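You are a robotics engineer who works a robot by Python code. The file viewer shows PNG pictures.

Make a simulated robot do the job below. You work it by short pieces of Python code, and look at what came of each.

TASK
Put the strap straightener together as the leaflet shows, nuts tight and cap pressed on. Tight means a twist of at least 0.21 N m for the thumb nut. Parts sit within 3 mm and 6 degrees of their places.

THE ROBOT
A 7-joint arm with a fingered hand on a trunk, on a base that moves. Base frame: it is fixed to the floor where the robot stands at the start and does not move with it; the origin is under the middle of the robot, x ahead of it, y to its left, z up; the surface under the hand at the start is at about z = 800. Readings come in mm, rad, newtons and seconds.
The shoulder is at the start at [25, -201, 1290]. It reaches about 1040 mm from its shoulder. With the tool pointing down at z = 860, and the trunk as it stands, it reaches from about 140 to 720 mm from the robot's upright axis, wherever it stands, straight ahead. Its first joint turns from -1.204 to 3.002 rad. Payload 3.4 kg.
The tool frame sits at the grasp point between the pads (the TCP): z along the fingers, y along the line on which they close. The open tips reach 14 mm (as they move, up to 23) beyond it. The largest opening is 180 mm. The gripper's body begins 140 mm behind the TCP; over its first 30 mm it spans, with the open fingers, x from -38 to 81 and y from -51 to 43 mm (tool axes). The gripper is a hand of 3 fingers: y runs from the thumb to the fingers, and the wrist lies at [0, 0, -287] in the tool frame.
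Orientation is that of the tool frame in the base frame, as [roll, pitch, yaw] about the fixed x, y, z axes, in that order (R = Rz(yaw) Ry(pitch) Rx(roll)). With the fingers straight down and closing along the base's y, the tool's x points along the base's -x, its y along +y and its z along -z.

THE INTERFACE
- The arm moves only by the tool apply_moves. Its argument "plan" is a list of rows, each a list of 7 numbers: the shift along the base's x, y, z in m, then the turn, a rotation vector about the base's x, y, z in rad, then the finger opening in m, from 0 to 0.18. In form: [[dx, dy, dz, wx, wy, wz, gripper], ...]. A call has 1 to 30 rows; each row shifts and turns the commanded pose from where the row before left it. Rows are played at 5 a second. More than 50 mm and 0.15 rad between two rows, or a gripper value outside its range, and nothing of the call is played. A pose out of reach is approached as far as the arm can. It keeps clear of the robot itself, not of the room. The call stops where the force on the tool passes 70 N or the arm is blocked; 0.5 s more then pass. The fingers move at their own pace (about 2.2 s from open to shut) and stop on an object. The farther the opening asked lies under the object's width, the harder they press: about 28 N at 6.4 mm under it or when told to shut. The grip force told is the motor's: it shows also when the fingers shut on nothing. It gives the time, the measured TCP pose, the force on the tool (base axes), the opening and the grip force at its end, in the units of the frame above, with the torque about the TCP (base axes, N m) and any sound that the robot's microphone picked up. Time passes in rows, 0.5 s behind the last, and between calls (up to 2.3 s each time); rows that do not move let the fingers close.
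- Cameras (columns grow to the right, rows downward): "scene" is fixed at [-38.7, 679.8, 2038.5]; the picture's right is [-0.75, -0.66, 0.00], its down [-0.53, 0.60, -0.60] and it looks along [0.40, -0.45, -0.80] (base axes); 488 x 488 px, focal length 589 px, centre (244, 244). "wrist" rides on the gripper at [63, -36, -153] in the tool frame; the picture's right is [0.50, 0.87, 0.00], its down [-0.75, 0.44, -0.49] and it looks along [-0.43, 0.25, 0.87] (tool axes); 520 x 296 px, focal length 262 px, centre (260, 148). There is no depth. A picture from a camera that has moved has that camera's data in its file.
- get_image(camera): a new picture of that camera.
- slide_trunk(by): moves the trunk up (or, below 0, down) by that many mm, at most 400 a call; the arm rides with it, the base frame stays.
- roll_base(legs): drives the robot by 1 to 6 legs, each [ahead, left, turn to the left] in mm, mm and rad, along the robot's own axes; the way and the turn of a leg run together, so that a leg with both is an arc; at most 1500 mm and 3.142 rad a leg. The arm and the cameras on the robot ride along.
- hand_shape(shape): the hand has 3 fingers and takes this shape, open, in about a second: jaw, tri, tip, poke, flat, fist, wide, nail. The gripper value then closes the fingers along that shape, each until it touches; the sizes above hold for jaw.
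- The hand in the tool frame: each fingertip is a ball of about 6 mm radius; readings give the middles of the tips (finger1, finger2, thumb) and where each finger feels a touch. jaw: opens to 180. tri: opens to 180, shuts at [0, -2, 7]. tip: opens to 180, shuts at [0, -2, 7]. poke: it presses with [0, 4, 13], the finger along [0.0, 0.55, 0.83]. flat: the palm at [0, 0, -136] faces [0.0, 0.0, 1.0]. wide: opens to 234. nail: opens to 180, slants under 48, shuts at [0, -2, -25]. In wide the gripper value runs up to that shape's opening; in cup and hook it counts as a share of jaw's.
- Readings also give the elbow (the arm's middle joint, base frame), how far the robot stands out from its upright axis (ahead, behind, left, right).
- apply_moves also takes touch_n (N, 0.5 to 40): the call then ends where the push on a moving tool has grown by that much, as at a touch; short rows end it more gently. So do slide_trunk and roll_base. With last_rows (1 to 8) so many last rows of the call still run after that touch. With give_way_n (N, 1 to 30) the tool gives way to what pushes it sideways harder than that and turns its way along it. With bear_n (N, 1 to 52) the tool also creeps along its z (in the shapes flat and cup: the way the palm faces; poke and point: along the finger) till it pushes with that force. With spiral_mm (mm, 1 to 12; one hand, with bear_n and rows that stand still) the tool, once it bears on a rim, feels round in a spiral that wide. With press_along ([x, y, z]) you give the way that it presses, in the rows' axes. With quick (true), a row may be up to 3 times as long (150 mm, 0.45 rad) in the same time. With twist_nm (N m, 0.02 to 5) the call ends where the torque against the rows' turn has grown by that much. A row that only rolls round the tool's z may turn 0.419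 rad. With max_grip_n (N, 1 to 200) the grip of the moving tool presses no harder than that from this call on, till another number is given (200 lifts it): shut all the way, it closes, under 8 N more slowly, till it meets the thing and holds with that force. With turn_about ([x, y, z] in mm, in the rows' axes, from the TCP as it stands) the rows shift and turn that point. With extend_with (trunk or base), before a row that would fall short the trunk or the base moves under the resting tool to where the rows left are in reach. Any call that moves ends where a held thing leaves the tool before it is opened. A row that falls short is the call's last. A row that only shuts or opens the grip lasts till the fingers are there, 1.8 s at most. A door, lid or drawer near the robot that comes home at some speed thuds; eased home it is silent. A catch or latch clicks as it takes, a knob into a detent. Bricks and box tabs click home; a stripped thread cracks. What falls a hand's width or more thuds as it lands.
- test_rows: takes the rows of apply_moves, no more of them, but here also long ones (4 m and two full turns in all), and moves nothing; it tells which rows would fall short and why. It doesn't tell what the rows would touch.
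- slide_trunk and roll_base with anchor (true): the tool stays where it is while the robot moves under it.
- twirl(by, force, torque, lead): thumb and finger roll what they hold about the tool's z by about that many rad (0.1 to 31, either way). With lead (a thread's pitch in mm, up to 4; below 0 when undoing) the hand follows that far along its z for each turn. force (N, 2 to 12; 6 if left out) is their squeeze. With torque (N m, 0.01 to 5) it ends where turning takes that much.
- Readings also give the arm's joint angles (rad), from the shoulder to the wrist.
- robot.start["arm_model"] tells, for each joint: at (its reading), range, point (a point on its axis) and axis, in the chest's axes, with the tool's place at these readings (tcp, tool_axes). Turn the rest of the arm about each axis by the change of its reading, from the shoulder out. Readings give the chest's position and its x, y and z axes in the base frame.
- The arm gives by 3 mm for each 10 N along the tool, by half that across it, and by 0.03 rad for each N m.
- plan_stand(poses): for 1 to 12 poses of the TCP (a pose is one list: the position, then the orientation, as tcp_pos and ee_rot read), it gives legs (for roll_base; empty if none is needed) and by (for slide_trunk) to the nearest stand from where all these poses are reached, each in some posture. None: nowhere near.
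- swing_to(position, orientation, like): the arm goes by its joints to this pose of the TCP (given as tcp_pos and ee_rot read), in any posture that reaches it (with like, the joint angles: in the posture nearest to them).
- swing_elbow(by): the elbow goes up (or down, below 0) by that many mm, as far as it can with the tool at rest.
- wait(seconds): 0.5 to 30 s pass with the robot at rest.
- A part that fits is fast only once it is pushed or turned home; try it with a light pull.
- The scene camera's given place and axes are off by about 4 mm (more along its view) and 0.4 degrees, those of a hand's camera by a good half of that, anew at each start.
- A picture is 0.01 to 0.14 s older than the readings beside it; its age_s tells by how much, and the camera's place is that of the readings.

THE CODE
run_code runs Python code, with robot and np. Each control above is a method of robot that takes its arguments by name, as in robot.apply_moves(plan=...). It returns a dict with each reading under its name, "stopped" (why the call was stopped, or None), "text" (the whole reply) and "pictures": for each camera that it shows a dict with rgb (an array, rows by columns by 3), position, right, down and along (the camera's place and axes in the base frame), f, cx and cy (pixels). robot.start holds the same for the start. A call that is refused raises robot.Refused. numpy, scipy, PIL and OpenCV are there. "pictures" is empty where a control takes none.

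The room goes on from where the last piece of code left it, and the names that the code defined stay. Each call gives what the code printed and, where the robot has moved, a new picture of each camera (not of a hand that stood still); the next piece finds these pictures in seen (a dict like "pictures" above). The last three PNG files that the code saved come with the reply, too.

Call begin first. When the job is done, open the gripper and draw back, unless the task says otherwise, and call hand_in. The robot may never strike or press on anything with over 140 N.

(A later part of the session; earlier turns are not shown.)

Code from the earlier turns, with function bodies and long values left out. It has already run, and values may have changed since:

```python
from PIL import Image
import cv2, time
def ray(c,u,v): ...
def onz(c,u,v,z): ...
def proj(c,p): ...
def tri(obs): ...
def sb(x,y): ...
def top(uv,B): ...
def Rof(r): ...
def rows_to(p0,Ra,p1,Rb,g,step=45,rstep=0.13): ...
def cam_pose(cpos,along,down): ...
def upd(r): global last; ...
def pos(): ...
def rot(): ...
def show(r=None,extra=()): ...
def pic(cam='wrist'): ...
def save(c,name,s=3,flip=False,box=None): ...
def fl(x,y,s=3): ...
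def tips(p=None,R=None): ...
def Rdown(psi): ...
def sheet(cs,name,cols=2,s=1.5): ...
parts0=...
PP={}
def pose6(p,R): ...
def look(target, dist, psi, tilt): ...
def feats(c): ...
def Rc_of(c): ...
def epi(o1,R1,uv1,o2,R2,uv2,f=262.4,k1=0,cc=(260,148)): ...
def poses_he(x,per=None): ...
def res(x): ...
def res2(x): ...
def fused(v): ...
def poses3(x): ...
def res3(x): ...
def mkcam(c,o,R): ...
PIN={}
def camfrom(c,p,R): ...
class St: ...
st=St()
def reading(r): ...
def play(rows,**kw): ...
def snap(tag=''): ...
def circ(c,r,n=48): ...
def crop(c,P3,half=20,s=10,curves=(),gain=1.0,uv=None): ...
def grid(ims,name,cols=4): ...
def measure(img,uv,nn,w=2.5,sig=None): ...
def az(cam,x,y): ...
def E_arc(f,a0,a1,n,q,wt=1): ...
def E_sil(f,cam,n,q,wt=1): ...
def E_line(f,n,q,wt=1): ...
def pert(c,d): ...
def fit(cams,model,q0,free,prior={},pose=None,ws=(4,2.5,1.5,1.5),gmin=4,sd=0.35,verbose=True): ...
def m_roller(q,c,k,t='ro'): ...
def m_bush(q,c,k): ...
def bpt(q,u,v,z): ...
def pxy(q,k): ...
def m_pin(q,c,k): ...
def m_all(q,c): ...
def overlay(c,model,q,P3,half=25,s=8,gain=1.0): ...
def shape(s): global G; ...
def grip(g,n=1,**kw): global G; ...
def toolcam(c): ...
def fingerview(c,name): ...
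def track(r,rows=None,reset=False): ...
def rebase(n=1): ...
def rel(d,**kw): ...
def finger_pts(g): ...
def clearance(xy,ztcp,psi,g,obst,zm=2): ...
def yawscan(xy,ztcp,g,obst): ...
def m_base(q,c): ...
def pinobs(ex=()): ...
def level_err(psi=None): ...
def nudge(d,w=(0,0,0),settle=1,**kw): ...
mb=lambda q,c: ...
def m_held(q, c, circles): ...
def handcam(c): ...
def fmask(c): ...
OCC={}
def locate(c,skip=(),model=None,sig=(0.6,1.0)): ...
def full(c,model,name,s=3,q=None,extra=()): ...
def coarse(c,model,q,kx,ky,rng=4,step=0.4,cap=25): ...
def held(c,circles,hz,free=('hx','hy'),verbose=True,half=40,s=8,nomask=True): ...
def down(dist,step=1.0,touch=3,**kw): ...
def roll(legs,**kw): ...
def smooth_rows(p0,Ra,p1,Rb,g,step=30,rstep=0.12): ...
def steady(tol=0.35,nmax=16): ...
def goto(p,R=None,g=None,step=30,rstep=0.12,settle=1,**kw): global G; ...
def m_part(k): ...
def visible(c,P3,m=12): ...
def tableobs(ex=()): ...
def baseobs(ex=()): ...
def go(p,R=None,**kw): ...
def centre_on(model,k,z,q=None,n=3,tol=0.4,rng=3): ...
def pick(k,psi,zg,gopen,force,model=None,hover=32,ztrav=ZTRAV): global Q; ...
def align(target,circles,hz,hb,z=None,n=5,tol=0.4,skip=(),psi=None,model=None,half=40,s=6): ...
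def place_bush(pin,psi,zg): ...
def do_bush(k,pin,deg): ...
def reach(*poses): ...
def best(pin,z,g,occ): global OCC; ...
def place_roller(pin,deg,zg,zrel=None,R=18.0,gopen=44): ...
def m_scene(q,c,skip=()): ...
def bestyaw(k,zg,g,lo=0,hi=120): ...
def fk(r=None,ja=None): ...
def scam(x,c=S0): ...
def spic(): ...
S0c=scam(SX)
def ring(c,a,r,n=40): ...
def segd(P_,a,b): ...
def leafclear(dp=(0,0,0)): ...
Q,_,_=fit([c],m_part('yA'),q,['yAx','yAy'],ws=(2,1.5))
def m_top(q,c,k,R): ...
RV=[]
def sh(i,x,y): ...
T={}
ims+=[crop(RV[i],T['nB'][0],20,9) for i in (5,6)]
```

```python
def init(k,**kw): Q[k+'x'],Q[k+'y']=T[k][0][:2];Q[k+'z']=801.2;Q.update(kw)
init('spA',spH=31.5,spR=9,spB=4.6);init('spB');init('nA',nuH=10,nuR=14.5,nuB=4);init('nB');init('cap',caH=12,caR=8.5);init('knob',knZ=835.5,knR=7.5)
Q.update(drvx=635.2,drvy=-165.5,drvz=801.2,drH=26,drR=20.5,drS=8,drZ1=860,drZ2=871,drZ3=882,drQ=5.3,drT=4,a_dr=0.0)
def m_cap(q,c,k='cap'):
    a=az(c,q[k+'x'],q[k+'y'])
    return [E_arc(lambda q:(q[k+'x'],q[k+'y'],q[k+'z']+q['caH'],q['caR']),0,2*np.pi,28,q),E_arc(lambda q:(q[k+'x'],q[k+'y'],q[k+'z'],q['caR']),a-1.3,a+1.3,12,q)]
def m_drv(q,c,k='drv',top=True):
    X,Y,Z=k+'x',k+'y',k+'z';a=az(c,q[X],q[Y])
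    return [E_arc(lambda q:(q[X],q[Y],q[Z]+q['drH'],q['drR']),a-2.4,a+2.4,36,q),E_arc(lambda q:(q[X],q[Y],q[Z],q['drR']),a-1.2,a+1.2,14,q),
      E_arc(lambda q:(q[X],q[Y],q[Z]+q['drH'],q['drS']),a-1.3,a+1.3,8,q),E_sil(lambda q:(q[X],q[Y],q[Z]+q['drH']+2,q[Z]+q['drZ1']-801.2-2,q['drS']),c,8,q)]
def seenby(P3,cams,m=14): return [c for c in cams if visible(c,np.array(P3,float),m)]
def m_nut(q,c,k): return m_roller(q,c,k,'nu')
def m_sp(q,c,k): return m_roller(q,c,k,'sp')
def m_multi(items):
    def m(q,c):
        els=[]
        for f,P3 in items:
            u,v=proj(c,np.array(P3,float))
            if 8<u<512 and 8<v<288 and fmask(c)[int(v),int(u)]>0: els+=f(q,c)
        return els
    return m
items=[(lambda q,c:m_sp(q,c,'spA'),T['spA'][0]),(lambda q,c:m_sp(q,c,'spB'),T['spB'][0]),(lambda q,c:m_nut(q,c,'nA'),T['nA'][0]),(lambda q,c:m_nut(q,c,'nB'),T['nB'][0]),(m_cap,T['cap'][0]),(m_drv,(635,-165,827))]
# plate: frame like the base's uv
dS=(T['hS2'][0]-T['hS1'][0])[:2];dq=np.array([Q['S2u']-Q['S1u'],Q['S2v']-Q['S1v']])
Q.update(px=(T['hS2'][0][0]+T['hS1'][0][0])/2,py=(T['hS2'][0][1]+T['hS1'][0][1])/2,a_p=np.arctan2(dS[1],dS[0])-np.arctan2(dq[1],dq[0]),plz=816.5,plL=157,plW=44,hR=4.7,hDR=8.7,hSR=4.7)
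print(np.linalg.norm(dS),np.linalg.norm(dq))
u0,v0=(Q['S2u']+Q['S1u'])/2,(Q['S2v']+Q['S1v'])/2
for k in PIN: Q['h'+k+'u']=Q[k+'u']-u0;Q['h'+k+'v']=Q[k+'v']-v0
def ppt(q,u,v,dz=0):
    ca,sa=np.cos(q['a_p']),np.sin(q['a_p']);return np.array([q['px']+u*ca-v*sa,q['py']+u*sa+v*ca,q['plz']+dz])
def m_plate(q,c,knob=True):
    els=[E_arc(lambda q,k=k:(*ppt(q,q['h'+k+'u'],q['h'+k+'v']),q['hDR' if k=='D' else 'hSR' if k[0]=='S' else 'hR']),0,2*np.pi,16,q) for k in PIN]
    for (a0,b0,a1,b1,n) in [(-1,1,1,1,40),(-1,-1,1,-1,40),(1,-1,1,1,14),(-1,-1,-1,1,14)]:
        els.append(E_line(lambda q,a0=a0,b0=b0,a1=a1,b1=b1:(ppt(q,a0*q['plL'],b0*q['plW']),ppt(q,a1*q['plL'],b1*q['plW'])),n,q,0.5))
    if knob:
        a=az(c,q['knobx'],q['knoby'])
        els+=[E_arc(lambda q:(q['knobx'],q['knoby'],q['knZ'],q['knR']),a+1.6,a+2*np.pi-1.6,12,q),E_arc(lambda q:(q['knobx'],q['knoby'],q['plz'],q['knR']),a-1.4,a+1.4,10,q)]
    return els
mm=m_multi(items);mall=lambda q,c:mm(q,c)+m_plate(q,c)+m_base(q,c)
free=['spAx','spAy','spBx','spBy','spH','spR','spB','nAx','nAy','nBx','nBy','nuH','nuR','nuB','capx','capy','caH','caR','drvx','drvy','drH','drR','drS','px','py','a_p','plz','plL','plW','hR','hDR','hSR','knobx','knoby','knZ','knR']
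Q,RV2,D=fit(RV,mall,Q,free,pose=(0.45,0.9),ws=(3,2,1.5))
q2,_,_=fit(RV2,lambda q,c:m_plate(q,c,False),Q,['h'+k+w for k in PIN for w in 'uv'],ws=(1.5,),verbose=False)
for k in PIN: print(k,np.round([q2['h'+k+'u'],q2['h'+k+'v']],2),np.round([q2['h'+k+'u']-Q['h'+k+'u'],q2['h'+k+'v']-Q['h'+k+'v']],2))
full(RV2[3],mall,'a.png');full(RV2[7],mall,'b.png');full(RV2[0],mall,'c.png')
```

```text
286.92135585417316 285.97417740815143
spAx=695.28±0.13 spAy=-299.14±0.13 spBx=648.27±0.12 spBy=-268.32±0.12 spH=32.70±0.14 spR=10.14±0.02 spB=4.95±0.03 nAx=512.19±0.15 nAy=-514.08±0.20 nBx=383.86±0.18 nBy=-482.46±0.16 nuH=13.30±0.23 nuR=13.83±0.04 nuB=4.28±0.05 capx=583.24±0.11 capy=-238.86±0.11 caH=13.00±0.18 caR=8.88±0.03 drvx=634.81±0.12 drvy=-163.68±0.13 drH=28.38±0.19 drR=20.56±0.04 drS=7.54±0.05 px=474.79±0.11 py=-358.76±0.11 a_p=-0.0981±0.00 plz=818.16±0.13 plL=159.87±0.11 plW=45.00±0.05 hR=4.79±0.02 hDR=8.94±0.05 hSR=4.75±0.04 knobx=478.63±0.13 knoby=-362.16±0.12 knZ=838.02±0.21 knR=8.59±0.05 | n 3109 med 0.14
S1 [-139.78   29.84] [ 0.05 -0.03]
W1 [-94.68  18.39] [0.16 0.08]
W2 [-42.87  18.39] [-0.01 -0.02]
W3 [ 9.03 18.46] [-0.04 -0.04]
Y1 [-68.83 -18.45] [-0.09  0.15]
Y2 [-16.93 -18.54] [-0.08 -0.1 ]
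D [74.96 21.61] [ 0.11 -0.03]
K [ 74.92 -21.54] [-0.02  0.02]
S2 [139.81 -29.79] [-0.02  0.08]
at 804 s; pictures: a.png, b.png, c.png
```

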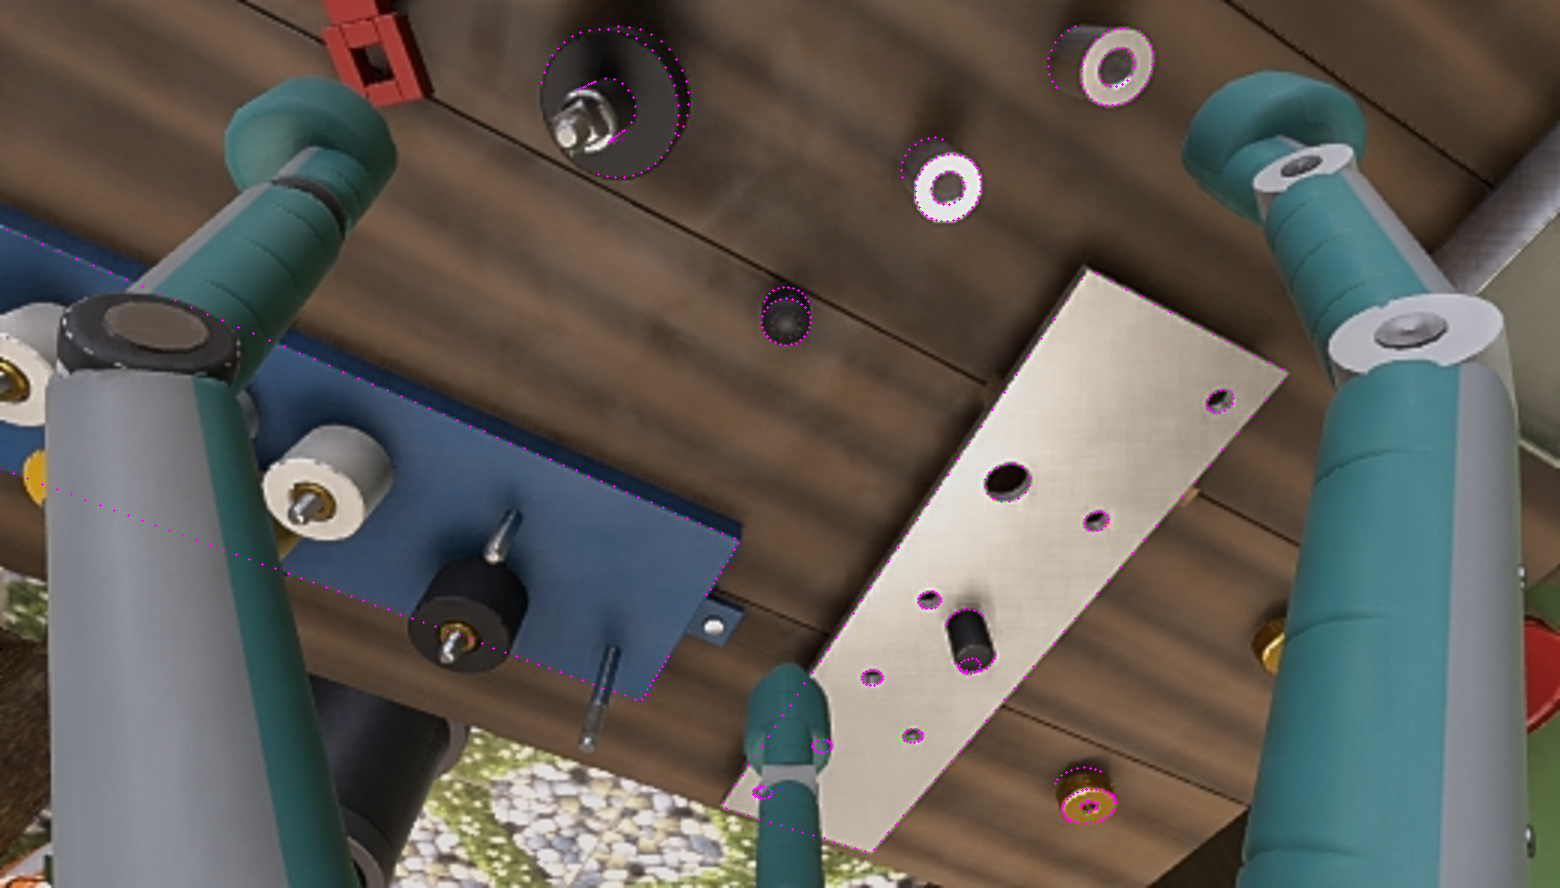

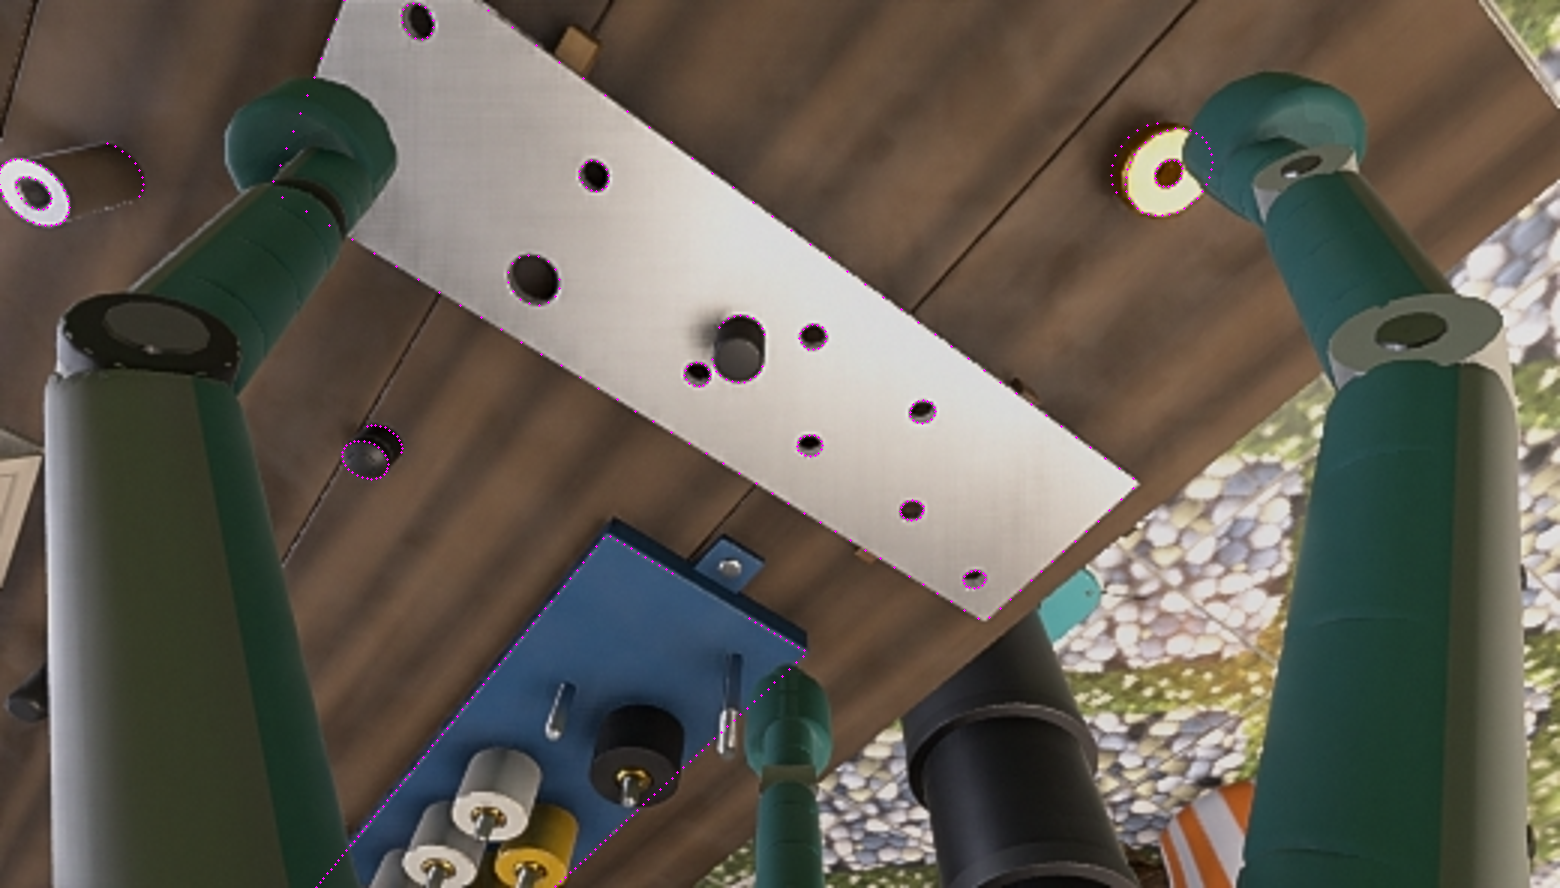

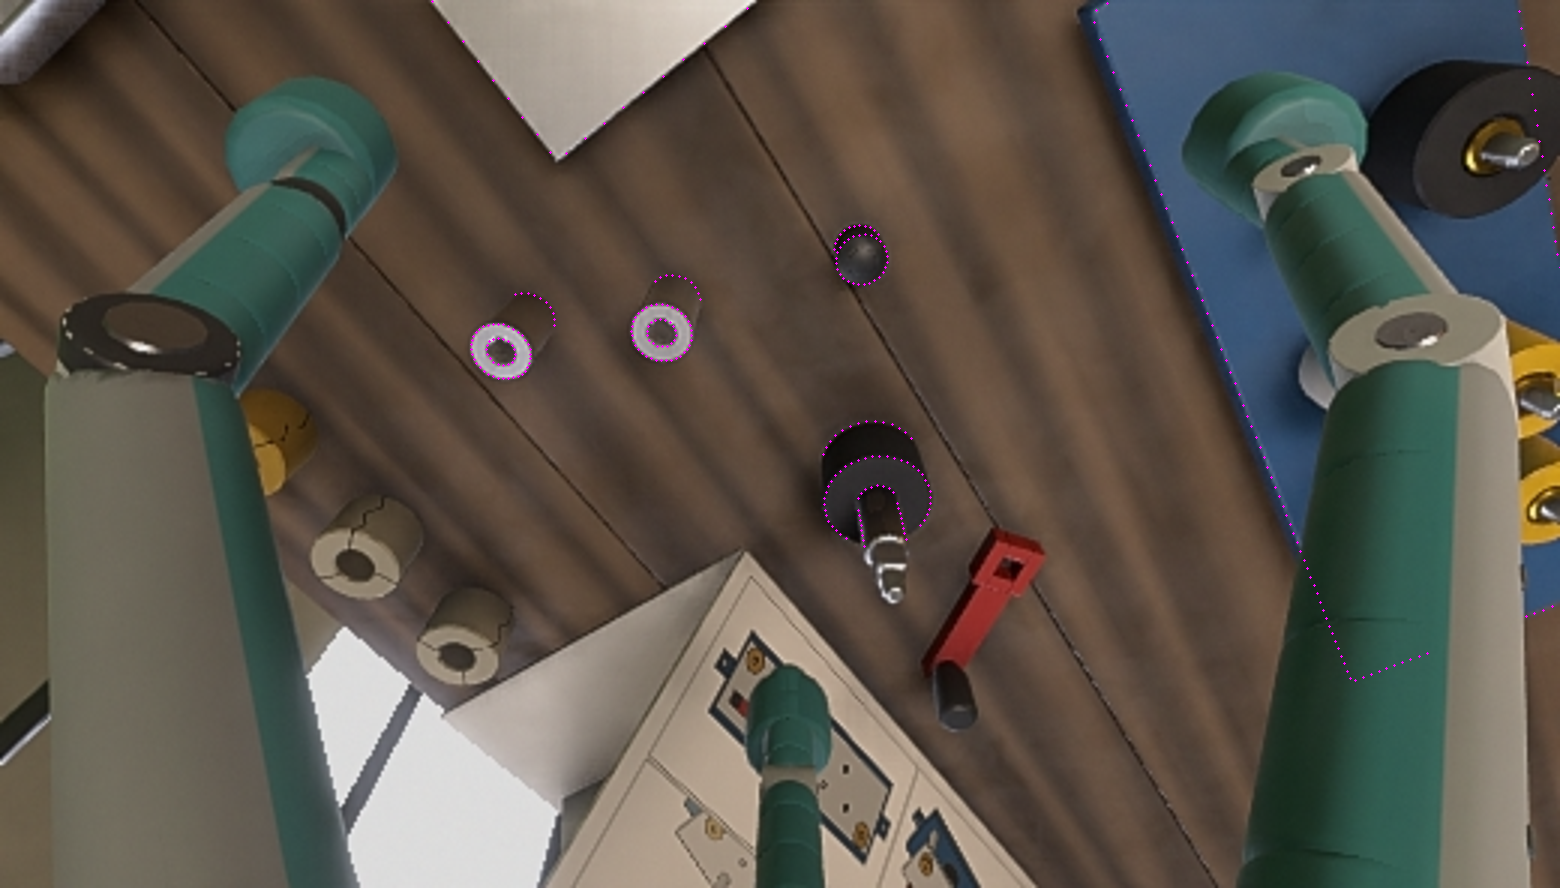

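```python
ONTABLE=set(['spA','spB','drv','cap','crank','plate','nA','nB'])
def tableobs(ex=()):
    o=[(806,-335,19,827),(818,-277,19,827)]
    for k in ONTABLE:
        if k in ex: continue
        if k[:2]=='sp': o.append((Q[k+'x'],Q[k+'y'],10.2,834))
        if k=='drv': o+=[(Q['drvx'],Q['drvy'],21,830),(Q['drvx'],Q['drvy'],8,883)]
        if k=='cap': o.append((Q['capx'],Q['capy'],9,815))
        if k=='crank': o+=[(618,-86,16,811),(645,-69,10,809),(675,-51,9,836)]
        if k=='plate': o+=[(*ppt(Q,u,v)[:2],12,818.5) for u in np.linspace(-150,150,21) for v in(-35,35)]+[(Q['knobx'],Q['knoby'],9,838)]
        if k[0]=='n': o.append((Q[k+'x'],Q[k+'y'],14,815))
    return o
def baseobs(ex=()):
    o=pinobs(ex)
    for k,v in OCC.items():
        if k in ex: continue
        if v in('bush','roller'): o.append((*pxy(Q,k),7,846))
        if v=='roller': o.append((*pxy(Q,k),21 if k=='K' else 18,844.5))
        if v=='spacer': o.append((*pxy(Q,k),10,848))
        if v=='drive': o+=[(*pxy(Q,k),21,844),(*pxy(Q,k),8,897)]
    return o
SPC=[(0,10.1,0,2*np.pi,32,1),(0,4.9,0,2*np.pi,20,1)]
def place_spacer(pin,deg,zg):
    psi=np.radians(deg);hb=800.3-zg;hz=833.9-zg;xy=pxy(Q,pin);zseat=813.8-hb
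    cl=clearance(xy,zseat,psi,28,baseobs([pin])+tableobs());print('place',pin,'clearance',round(cl,1),'zseat',zseat);assert cl>2
    go((*xy,935),Rdown(psi));go((*xy,868+4-hb),Rdown(psi),step=15)
    c,d,im=align(xy,SPC,hz,hb,868+4-hb,skip=(pin,),tol=0.35,n=6)
    assert np.hypot(d[0],d[1])<0.8
    r=down(12,1,2.5)
    if r['stopped']: raise RuntimeError('early touch')
    qh,im2=held(snap(),SPC,hz,s=6)
    r=down(st.rp[2]-zseat-4,2,3)
    if not r['stopped']: r=down(9,1,2.5)
    if st.rp[2]>zseat+2.5: raise RuntimeError('not seated')
    grip(29,2);show(extra=['touch']);goto(st.p+[0,0,55],step=15);c=snap();OCC[pin]='spacer'
    return [im,im2,crop(c,np.r_[xy,845],40,6)]
for k in('S1','S2'): print(k,yawscan(pxy(Q,k),846,29,baseobs([k])+tableobs()))
a=bestyaw('spB',833,34)
grip(34,2)
zg,im=pick('spB',np.radians(a),833,34,10,model=lambda q,c:m_sp(q,c,'spB'),ztrav=935);ONTABLE.discard('spB')
qh,im2=held(snap(),SPC,833.9-zg,s=6);grid([im,im2],'a.png',2)
```

```text
S1 {0: -6.3, 10: -3.5, 20: 1.3, 30: 6.7, 40: 9.5, 50: 4.6, 60: -1.5, 70: -3.5, 80: -8.5, 90: -8.5, 100: -8.5, 110: -8.5}
S2 {0: 14.6, 10: 9.1, 20: 4.3, 30: 0.9, 40: -1.3, 50: -1.3, 60: 1.0, 70: 4.4, 80: 9.3, 90: 14.7, 100: 20.7, 110: 20.5}
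spB [(19.4, 8), (19.4, 4), (18.5, 0)]
pick spB clearance 19.4
  centre spB [ 648.1 -267.7] d [ 0.09 -1.2  -0.93] w [ 3.61 -1.4   0.  ]
  centre spB [ 648.3 -268.4] d [-0.22  0.21  0.06] w [ 5.05 -1.48  0.  ]
t 820.8 stop None tcp [648.8, -269.1, 833.5] rot [-3.137, -0.002, -2.997] F [-0.5, 0.8, 0.6] T [-0.01, 0.0, 0.0] gap 15.6 gf 10.0 ('touch', [[7.9, 5.4, 7.8], [-7.9, 4.8, 7.3], [1.0, -9.8, 6.9]])
hx=0.92±0.07 hy=-0.54±0.06 | n 36 med 0.21
at 826 s; pictures: scene, wrist, a.png
```

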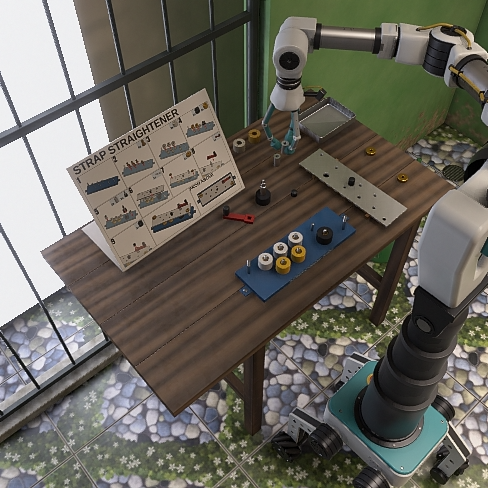

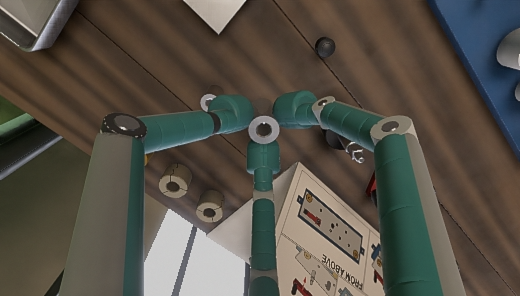

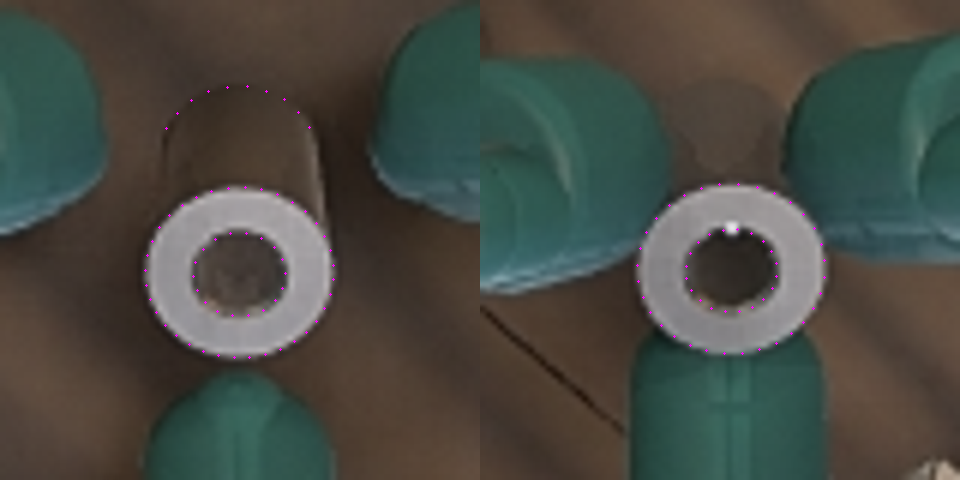

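```python
go((520,-150,940),Rdown(np.radians(80)))
ims=place_spacer('S1',158,zg);grid(ims,'a.png',3)
```

```text
place S1 clearance 10.5 zseat 846.3938795510508
  align held [ 0.9  -0.26] d [-0.84 -0.95  0.76] w [-3.95  0.11  0.  ] D [-0.05 -0.54 -0.36  0.73 -0.39  0.54]
  align held [ 0.9  -0.27] d [-0.33 -0.    0.69] w [-3.95  0.01  0.  ] D [-0.48 -0.09  0.92  0.14  0.08  0.97]
  down -> z 891.2 F [-0.4, -0.6, -0.1] T [-0.03, -0.01, 0.0] stop  
hx=0.94±0.06 hy=-0.24±0.06 | n 48 med 0.25
  down -> z 852.2 F [-0.7, 0.0, 0.7] T [-0.01, 0.0, 0.0] stop  
  down -> z 846.5 F [-1.1, 0.0, 0.5] T [0.01, -0.01, 0.01] stop stopped in row 9: the force on the tool changed by as much as was aske 
t 851.3 stop None tcp [500.9, 48.9, 846.1] rot [-3.138, 0.001, -0.377] F [-0.4, -0.2, -0.3] T [0.02, 0.0, 0.0] gap 27.6 gf 0.2 ('touch', None)
at 854 s; pictures: scene, wrist, a.png
```

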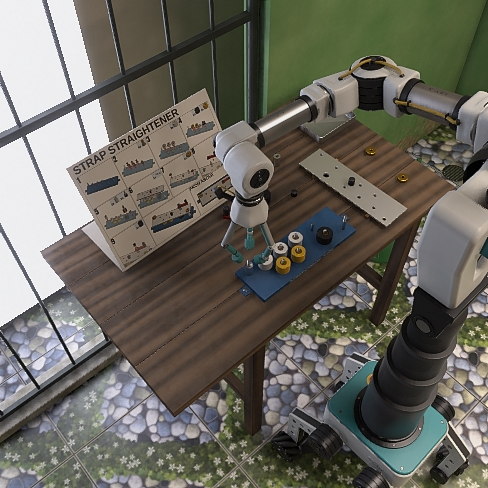

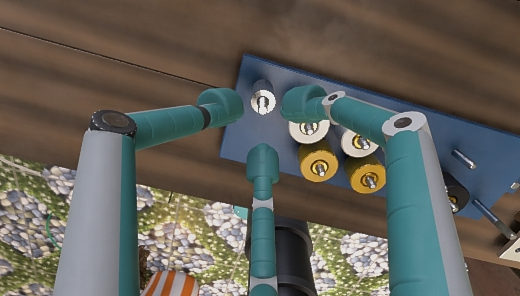

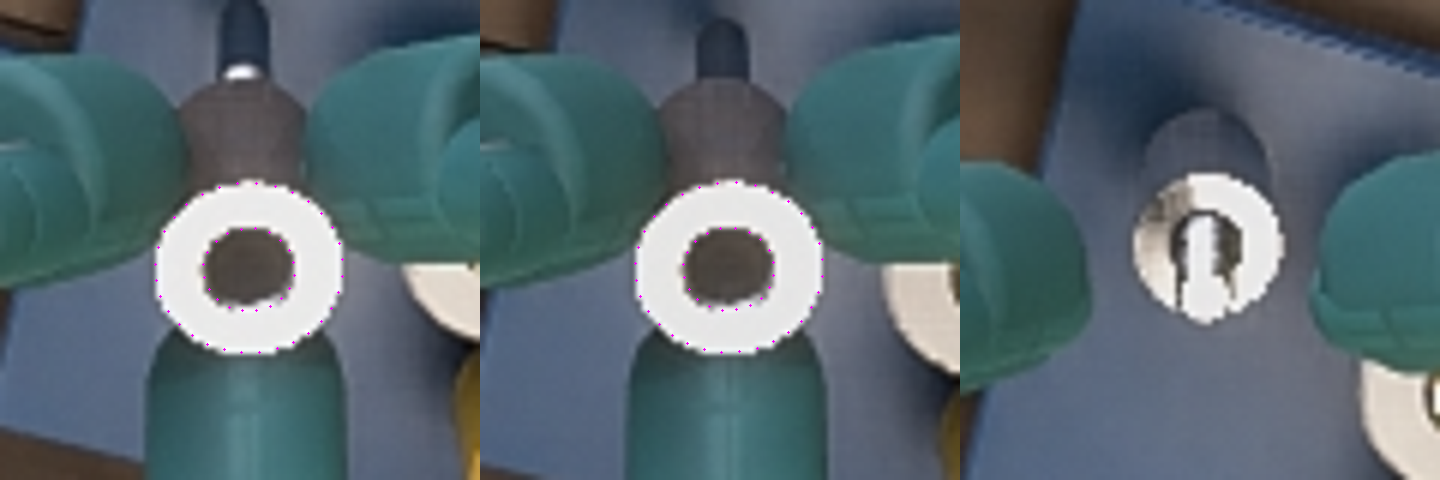

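```python
go(np.r_[st.p[:2],940]);go((540,-200,940),Rdown(np.radians(100)),g=34)
a=bestyaw('spA',833,34,30,110)
R_=Rdown(np.radians(a));assert reach(((Q['spAx'],Q['spAy'],935),R_),((Q['spAx'],Q['spAy'],830),R_))
zg,im=pick('spA',np.radians(a),833,34,10,model=lambda q,c:m_sp(q,c,'spA'),ztrav=935);ONTABLE.discard('spA')
ims=[im]+place_spacer('S2',105,zg);grid(ims,'a.png',4)
```

```text
spA [(36.2, 106), (34.1, 102), (32.2, 98)]
every row is in reach
pick spA clearance 36.2
  centre spA [ 694.6 -298.7] d [-1.06  0.25  0.25] w [ 3.33 -3.15  0.  ]
  centre spA [ 694.9 -299.6] d [ 0.19 -0.15 -0.26] w [ 4.04 -2.28  0.  ]
t 873.2 stop None tcp [694.4, -299.5, 833.5] rot [3.138, -0.003, -1.297] F [-0.2, 0.3, -0.7] T [-0.01, 0.01, 0.03] gap 14.7 gf 9.8 ('touch', [[9.2, 5.4, 7.3], [-7.6, 5.8, 7.1], [1.7, -7.0, 7.4]])
place S2 clearance 23.7 zseat 846.6586521525367
  align held [ 0.59 -2.43] d [ 1.71  0.13 -0.25] w [-2.17 -4.6  -0.  ] D [ 0.48  0.55 -0.47  0.34 -0.33  0.21]
  align held [ 0.64 -2.42] d [-0.16  0.77 -0.3 ] w [-1.97 -6.15 -0.  ] D [ 0.48  1.   -0.55  0.22 -0.14  0.59]
  align held [ 0.57 -2.42] d [-0.33 -0.38  0.24] w [-2.07 -4.98 -0.  ] D [ 0.61  0.67 -0.36  0.07 -0.2   0.4 ]
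  align held [ 0.58 -2.41] d [0.2  0.82 0.11] w [-1.44 -6.06 -0.  ] D [ 0.84  0.92 -0.19  0.23 -0.2  -0.04]
  align held [ 0.6  -2.41] d [-0.17 -0.19  0.37] w [-2.85 -5.58 -0.  ] D [ 0.84  0.33 -0.44  0.09 -0.29  0.27]
  down -> z 893.5 F [0.0, -0.1, -0.7] T [0.01, 0.02, 0.03] stop  
hx=0.63±0.07 hy=-2.35±0.07 | n 37 med 0.37
  down -> z 852.0 F [-0.3, 0.0, -0.8] T [0.0, 0.03, 0.0] stop  
  down -> z 846.7 F [-0.6, 0.4, 0.8] T [0.01, -0.01, -0.03] stop stopped in row 9: the force on the tool changed by as much as was aske 
t 900.4 stop None tcp [406.0, -219.3, 846.4] rot [3.136, 0.003, -1.314] F [0.9, 0.2, 0.3] T [-0.02, -0.01, -0.01] gap 29.7 gf 0.0 ('touch', None)
at 903 s; pictures: scene, wrist, a.png
```

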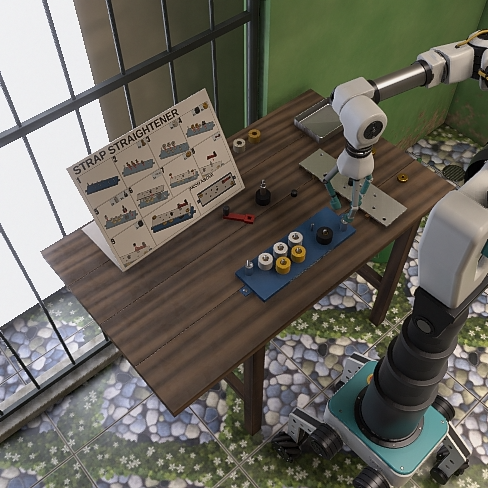

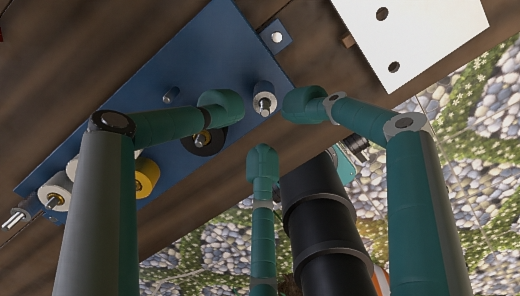

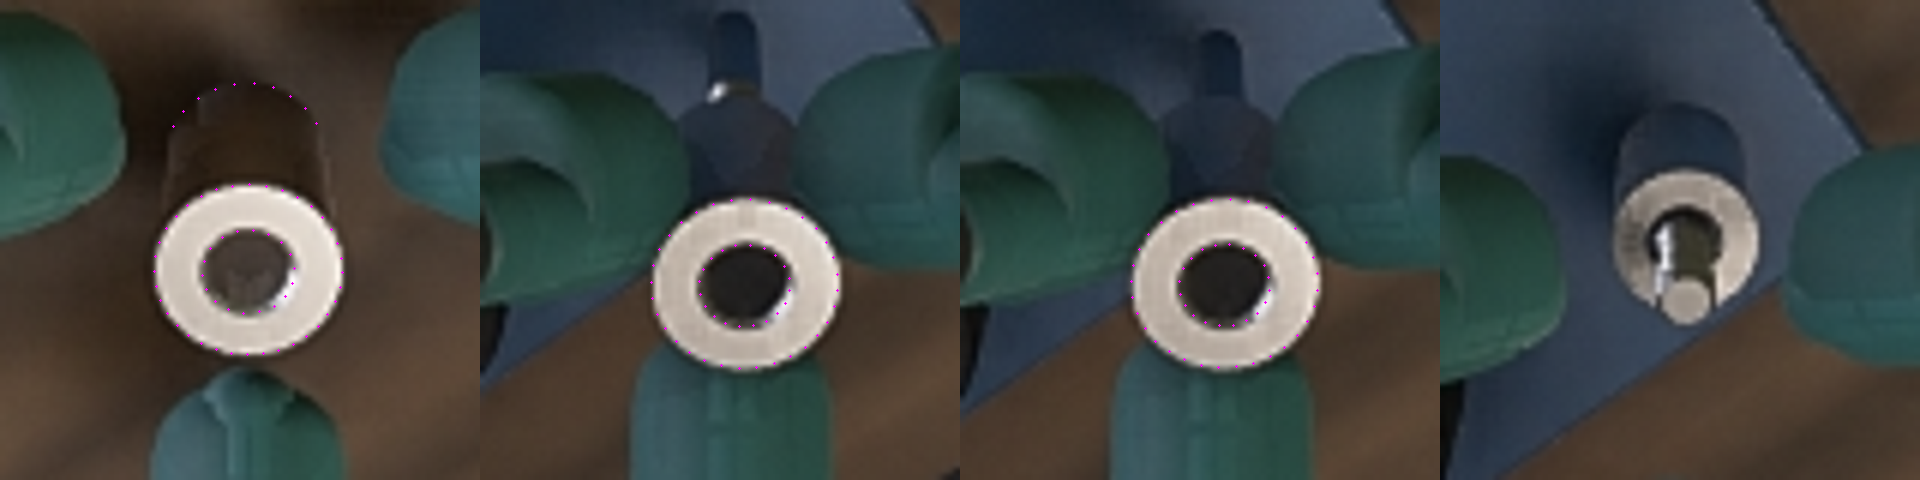

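```python
go(np.r_[st.p[:2],940]);DV=[]
for p,a in [((615,-150,910),10),((615,-170,910),70),((630,-150,910),130),((635,-150,910),200)]:
    go((p[0],p[1],925),Rdown(np.radians(a)),g=70);go(p);DV.append(snap())
ims=[crop(c,np.array([634.8,-163.7,868]),24,9,gain=1.2) for c in DV]+[crop(c,np.array([645,-70,812]),54,4,gain=1.3) for c in DV]
grid(ims,'a.png',4)
```

```text
at 930 s; pictures: scene, wrist, a.png
```

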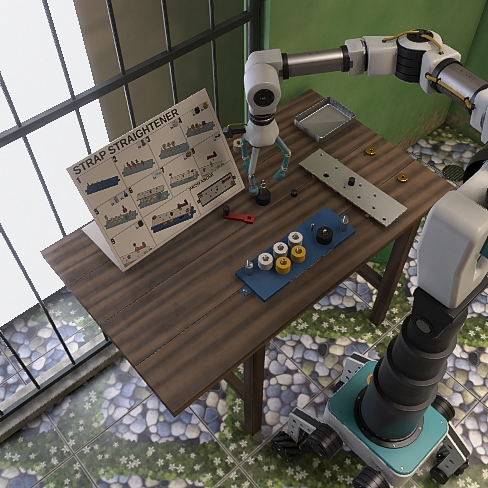

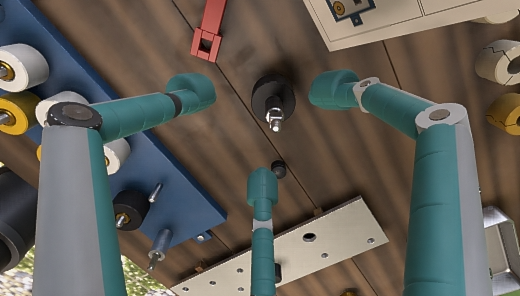

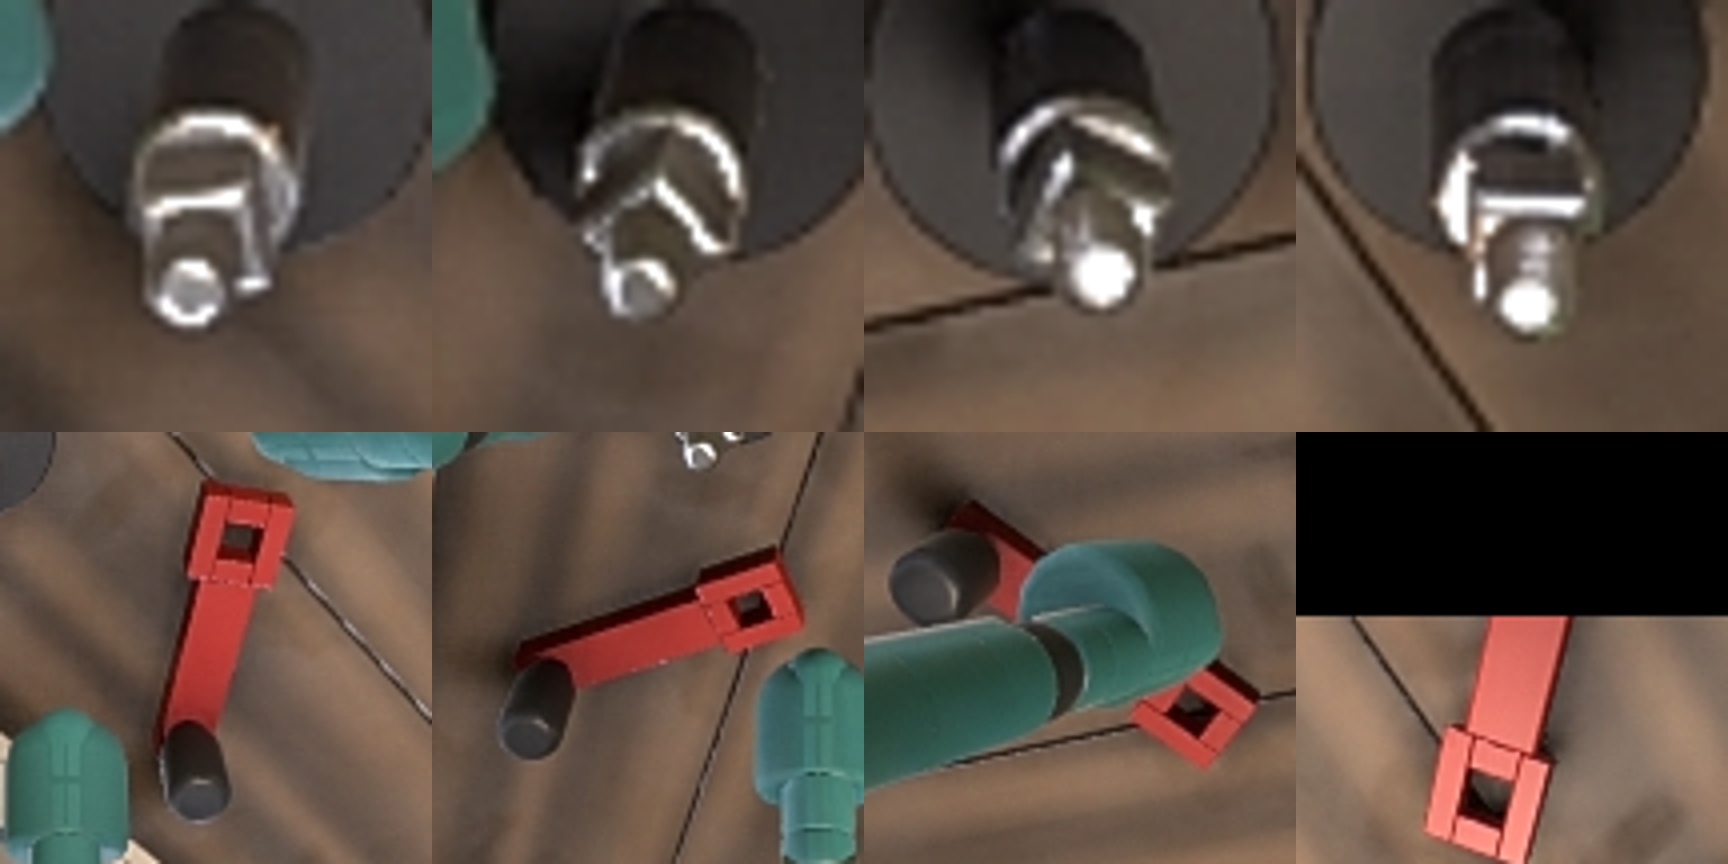

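```python
def cr(i,x,y,P3,half,s,row):
    u,v=proj(DV[i],np.array(P3));return (DV[i],int(round(u-half))+(x-432*i)/s,int(round(v-half))+(y-432*row)/s)
A=lambda i,x,y:cr(i,x,y,[634.8,-163.7,868],24,9,0)
print('tip',tri([A(0,188,291),A(1,643,289),A(2,1101,275),A(3,1528,302)]))
print('corner',tri([A(0,247,195),A(1,657,182)]))
Q.update(drZ1=861,drZ2=872,drZ3=884,a_dr=np.radians(40),drQ=5.0,drS=7.6)
def sq(q,X,Y,A_,h,z,i):
    a=q[A_]+np.pi/4+i*np.pi/2;return np.array([q[X]+h*2**.5*np.cos(a),q[Y]+h*2**.5*np.sin(a),z])
def m_shaft(q,c,X='drvx',Y='drvy',dz=0):
    a=az(c,q[X],q[Y]);els=[E_arc(lambda q:(q[X],q[Y],q['drZ1']+dz,q['drS']),a-1.5,a+1.5,14,q),E_arc(lambda q:(q[X],q[Y],q['drZ3']+dz,2.6),0,2*np.pi,10,q,0.5)]
    for i in range(4):
        nrm_=q['a_dr']+np.pi/2+i*np.pi/2
        if np.cos(nrm_-a)>0.3:
            els.append(E_line(lambda q,i=i:(sq(q,X,Y,'a_dr',q['drQ'],q['drZ2']+dz,i),sq(q,X,Y,'a_dr',q['drQ'],q['drZ2']+dz,i+1)),8,q))
            els.append(E_line(lambda q,i=i:(sq(q,X,Y,'a_dr',q['drQ'],q['drZ1']+dz,i),sq(q,X,Y,'a_dr',q['drQ'],q['drZ1']+dz,i+1)),8,q))
    return els
def ortho(c,ctr,half=15,s=14,ang=0,gain=1.0):
    g=(np.arange(int(2*half*s))+.5)/s-half;U,V=np.meshgrid(g,-g);ca,sa=np.cos(ang),np.sin(ang)
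    P3=np.stack([ctr[0]+U*ca-V*sa,ctr[1]+U*sa+V*ca,ctr[2]+0*U],-1);uv=(proj(c,P3)-0.5).astype('float32')
    return Image.fromarray(np.clip(cv2.remap(c['rgb'],uv[...,0],uv[...,1],cv2.INTER_CUBIC)*float(gain),0,255).astype('uint8'))
Q,DV2,D=fit(DV,lambda q,c:m_drv(q,c),Q,[],pose=(0.45,0.9),ws=(2,1.5))
grid([ortho(c,(Q['drvx'],Q['drvy'],872)) for c in DV2]+[ortho(c,(618,-86,810),20,10.5) for c in DV2],'a.png',4)
```

```text
tip (array([ 634.69, -164.43,  885.31]), [0.25511663418065805, 0.9654929174047581, 0.7234799749814582, 0.186506706888176])
corner (array([ 635.58, -160.73,  854.46]), [1.064344647359693, 1.0594110887507155])
 | n 279 med 0.32
at 930 s; pictures: a.png
```

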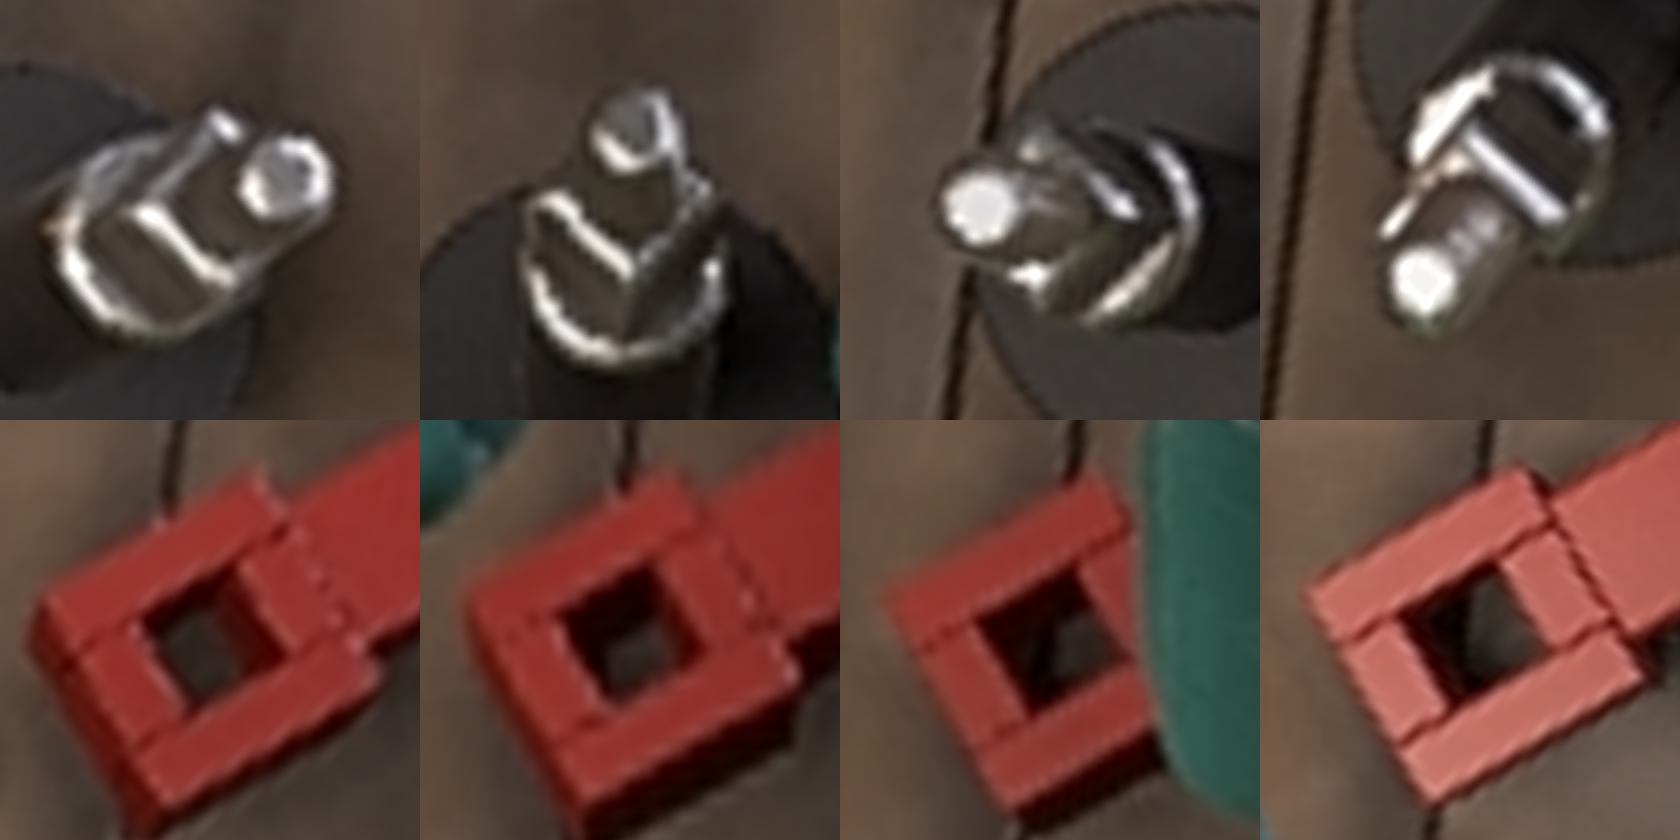

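```python
Q.update(a_dr=np.radians(49),drZ2=873,drZ3=885,drZ1=861.5)
Q,_,_=fit(DV2,m_shaft,Q,['a_dr','drZ1','drZ2','drZ3','drQ'],ws=(1.5,1.2));print(np.degrees(Q['a_dr']))
Q.update(crx=618.1,cry=-86,a_cr=np.radians(31),crz=811,crO=12,crI=5.5,crW=8,crA=810,crL=66,crKz=835,crKR=7.5)
def cpt(q,u,v,z):
    ca,sa=np.cos(q['a_cr']),np.sin(q['a_cr']);return np.array([q['crx']+u*ca-v*sa,q['cry']+u*sa+v*ca,z])
def m_crank(q,c,knob=True):
    els=[]
    for i in range(4):
        els.append(E_line(lambda q,i=i:(sq(q,'crx','cry','a_cr',q['crI'],q['crz'],i),sq(q,'crx','cry','a_cr',q['crI'],q['crz'],i+1)),6,q))
        if i!=3: els.append(E_line(lambda q,i=i:(sq(q,'crx','cry','a_cr',q['crO'],q['crz'],i),sq(q,'crx','cry','a_cr',q['crO'],q['crz'],i+1)),12,q))
    for s_ in(1,-1): els.append(E_line(lambda q,s_=s_:(cpt(q,15,s_*q['crW'],q['crz']+q['crdA']),cpt(q,55,s_*q['crW'],q['crz']+q['crdA'])),16,q))
    if knob:
        kx,ky,_=cpt(q,q['crL'],0,0);a=az(c,kx,ky)
        els+=[E_sil(lambda q:(*cpt(q,q['crL'],0,0)[:2],q['crz']+6,q['crz']+q['crKh']-3,q['crKR']),c,6,q),E_arc(lambda q:(*cpt(q,q['crL'],0,q['crz']+q['crKh']-2),q['crKR']),a+1.7,a+2*np.pi-1.7,10,q)]
    return els
Q.update(crdA=-1,crKh=24)
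Q,cc,_=fit(DV2+[RV2[0],RV2[1],RV2[2]],m_crank,Q,['crx','cry','a_cr','crz','crO','crI','crW','crdA','crL','crKh','crKR'],ws=(2.5,1.5,1.2),pose=(0.3,0.6));print(np.degrees(Q['a_cr']))
grid([overlay(c,m_shaft,Q,np.array([634.8,-163.7,868]),24,9) for c in DV2]+[overlay(c,m_crank,Q,np.array([645,-70,812]),54,4) for c in (cc[0],cc[1],cc[2],cc[6])],'a.png',4)
```

```text
a_dr=0.8276±0.01 drZ1=861.23±0.20 drZ2=873.68±0.29 drZ3=884.89±0.40 drQ=4.59±0.06 | n 197 med 0.33
47.41590546402088
crx=618.15±0.13 cry=-86.52±0.22 a_cr=0.5310±0.00 crz=809.57±0.38 crO=11.96±0.04 crI=5.43±0.03 crW=7.90±0.04 crdA=-0.71±0.14 crL=63.04±0.15 crKh=30.65±0.22 crKR=8.19±0.05 | n 717 med 0.11
30.424833686963957
at 930 s; pictures: a.png
```

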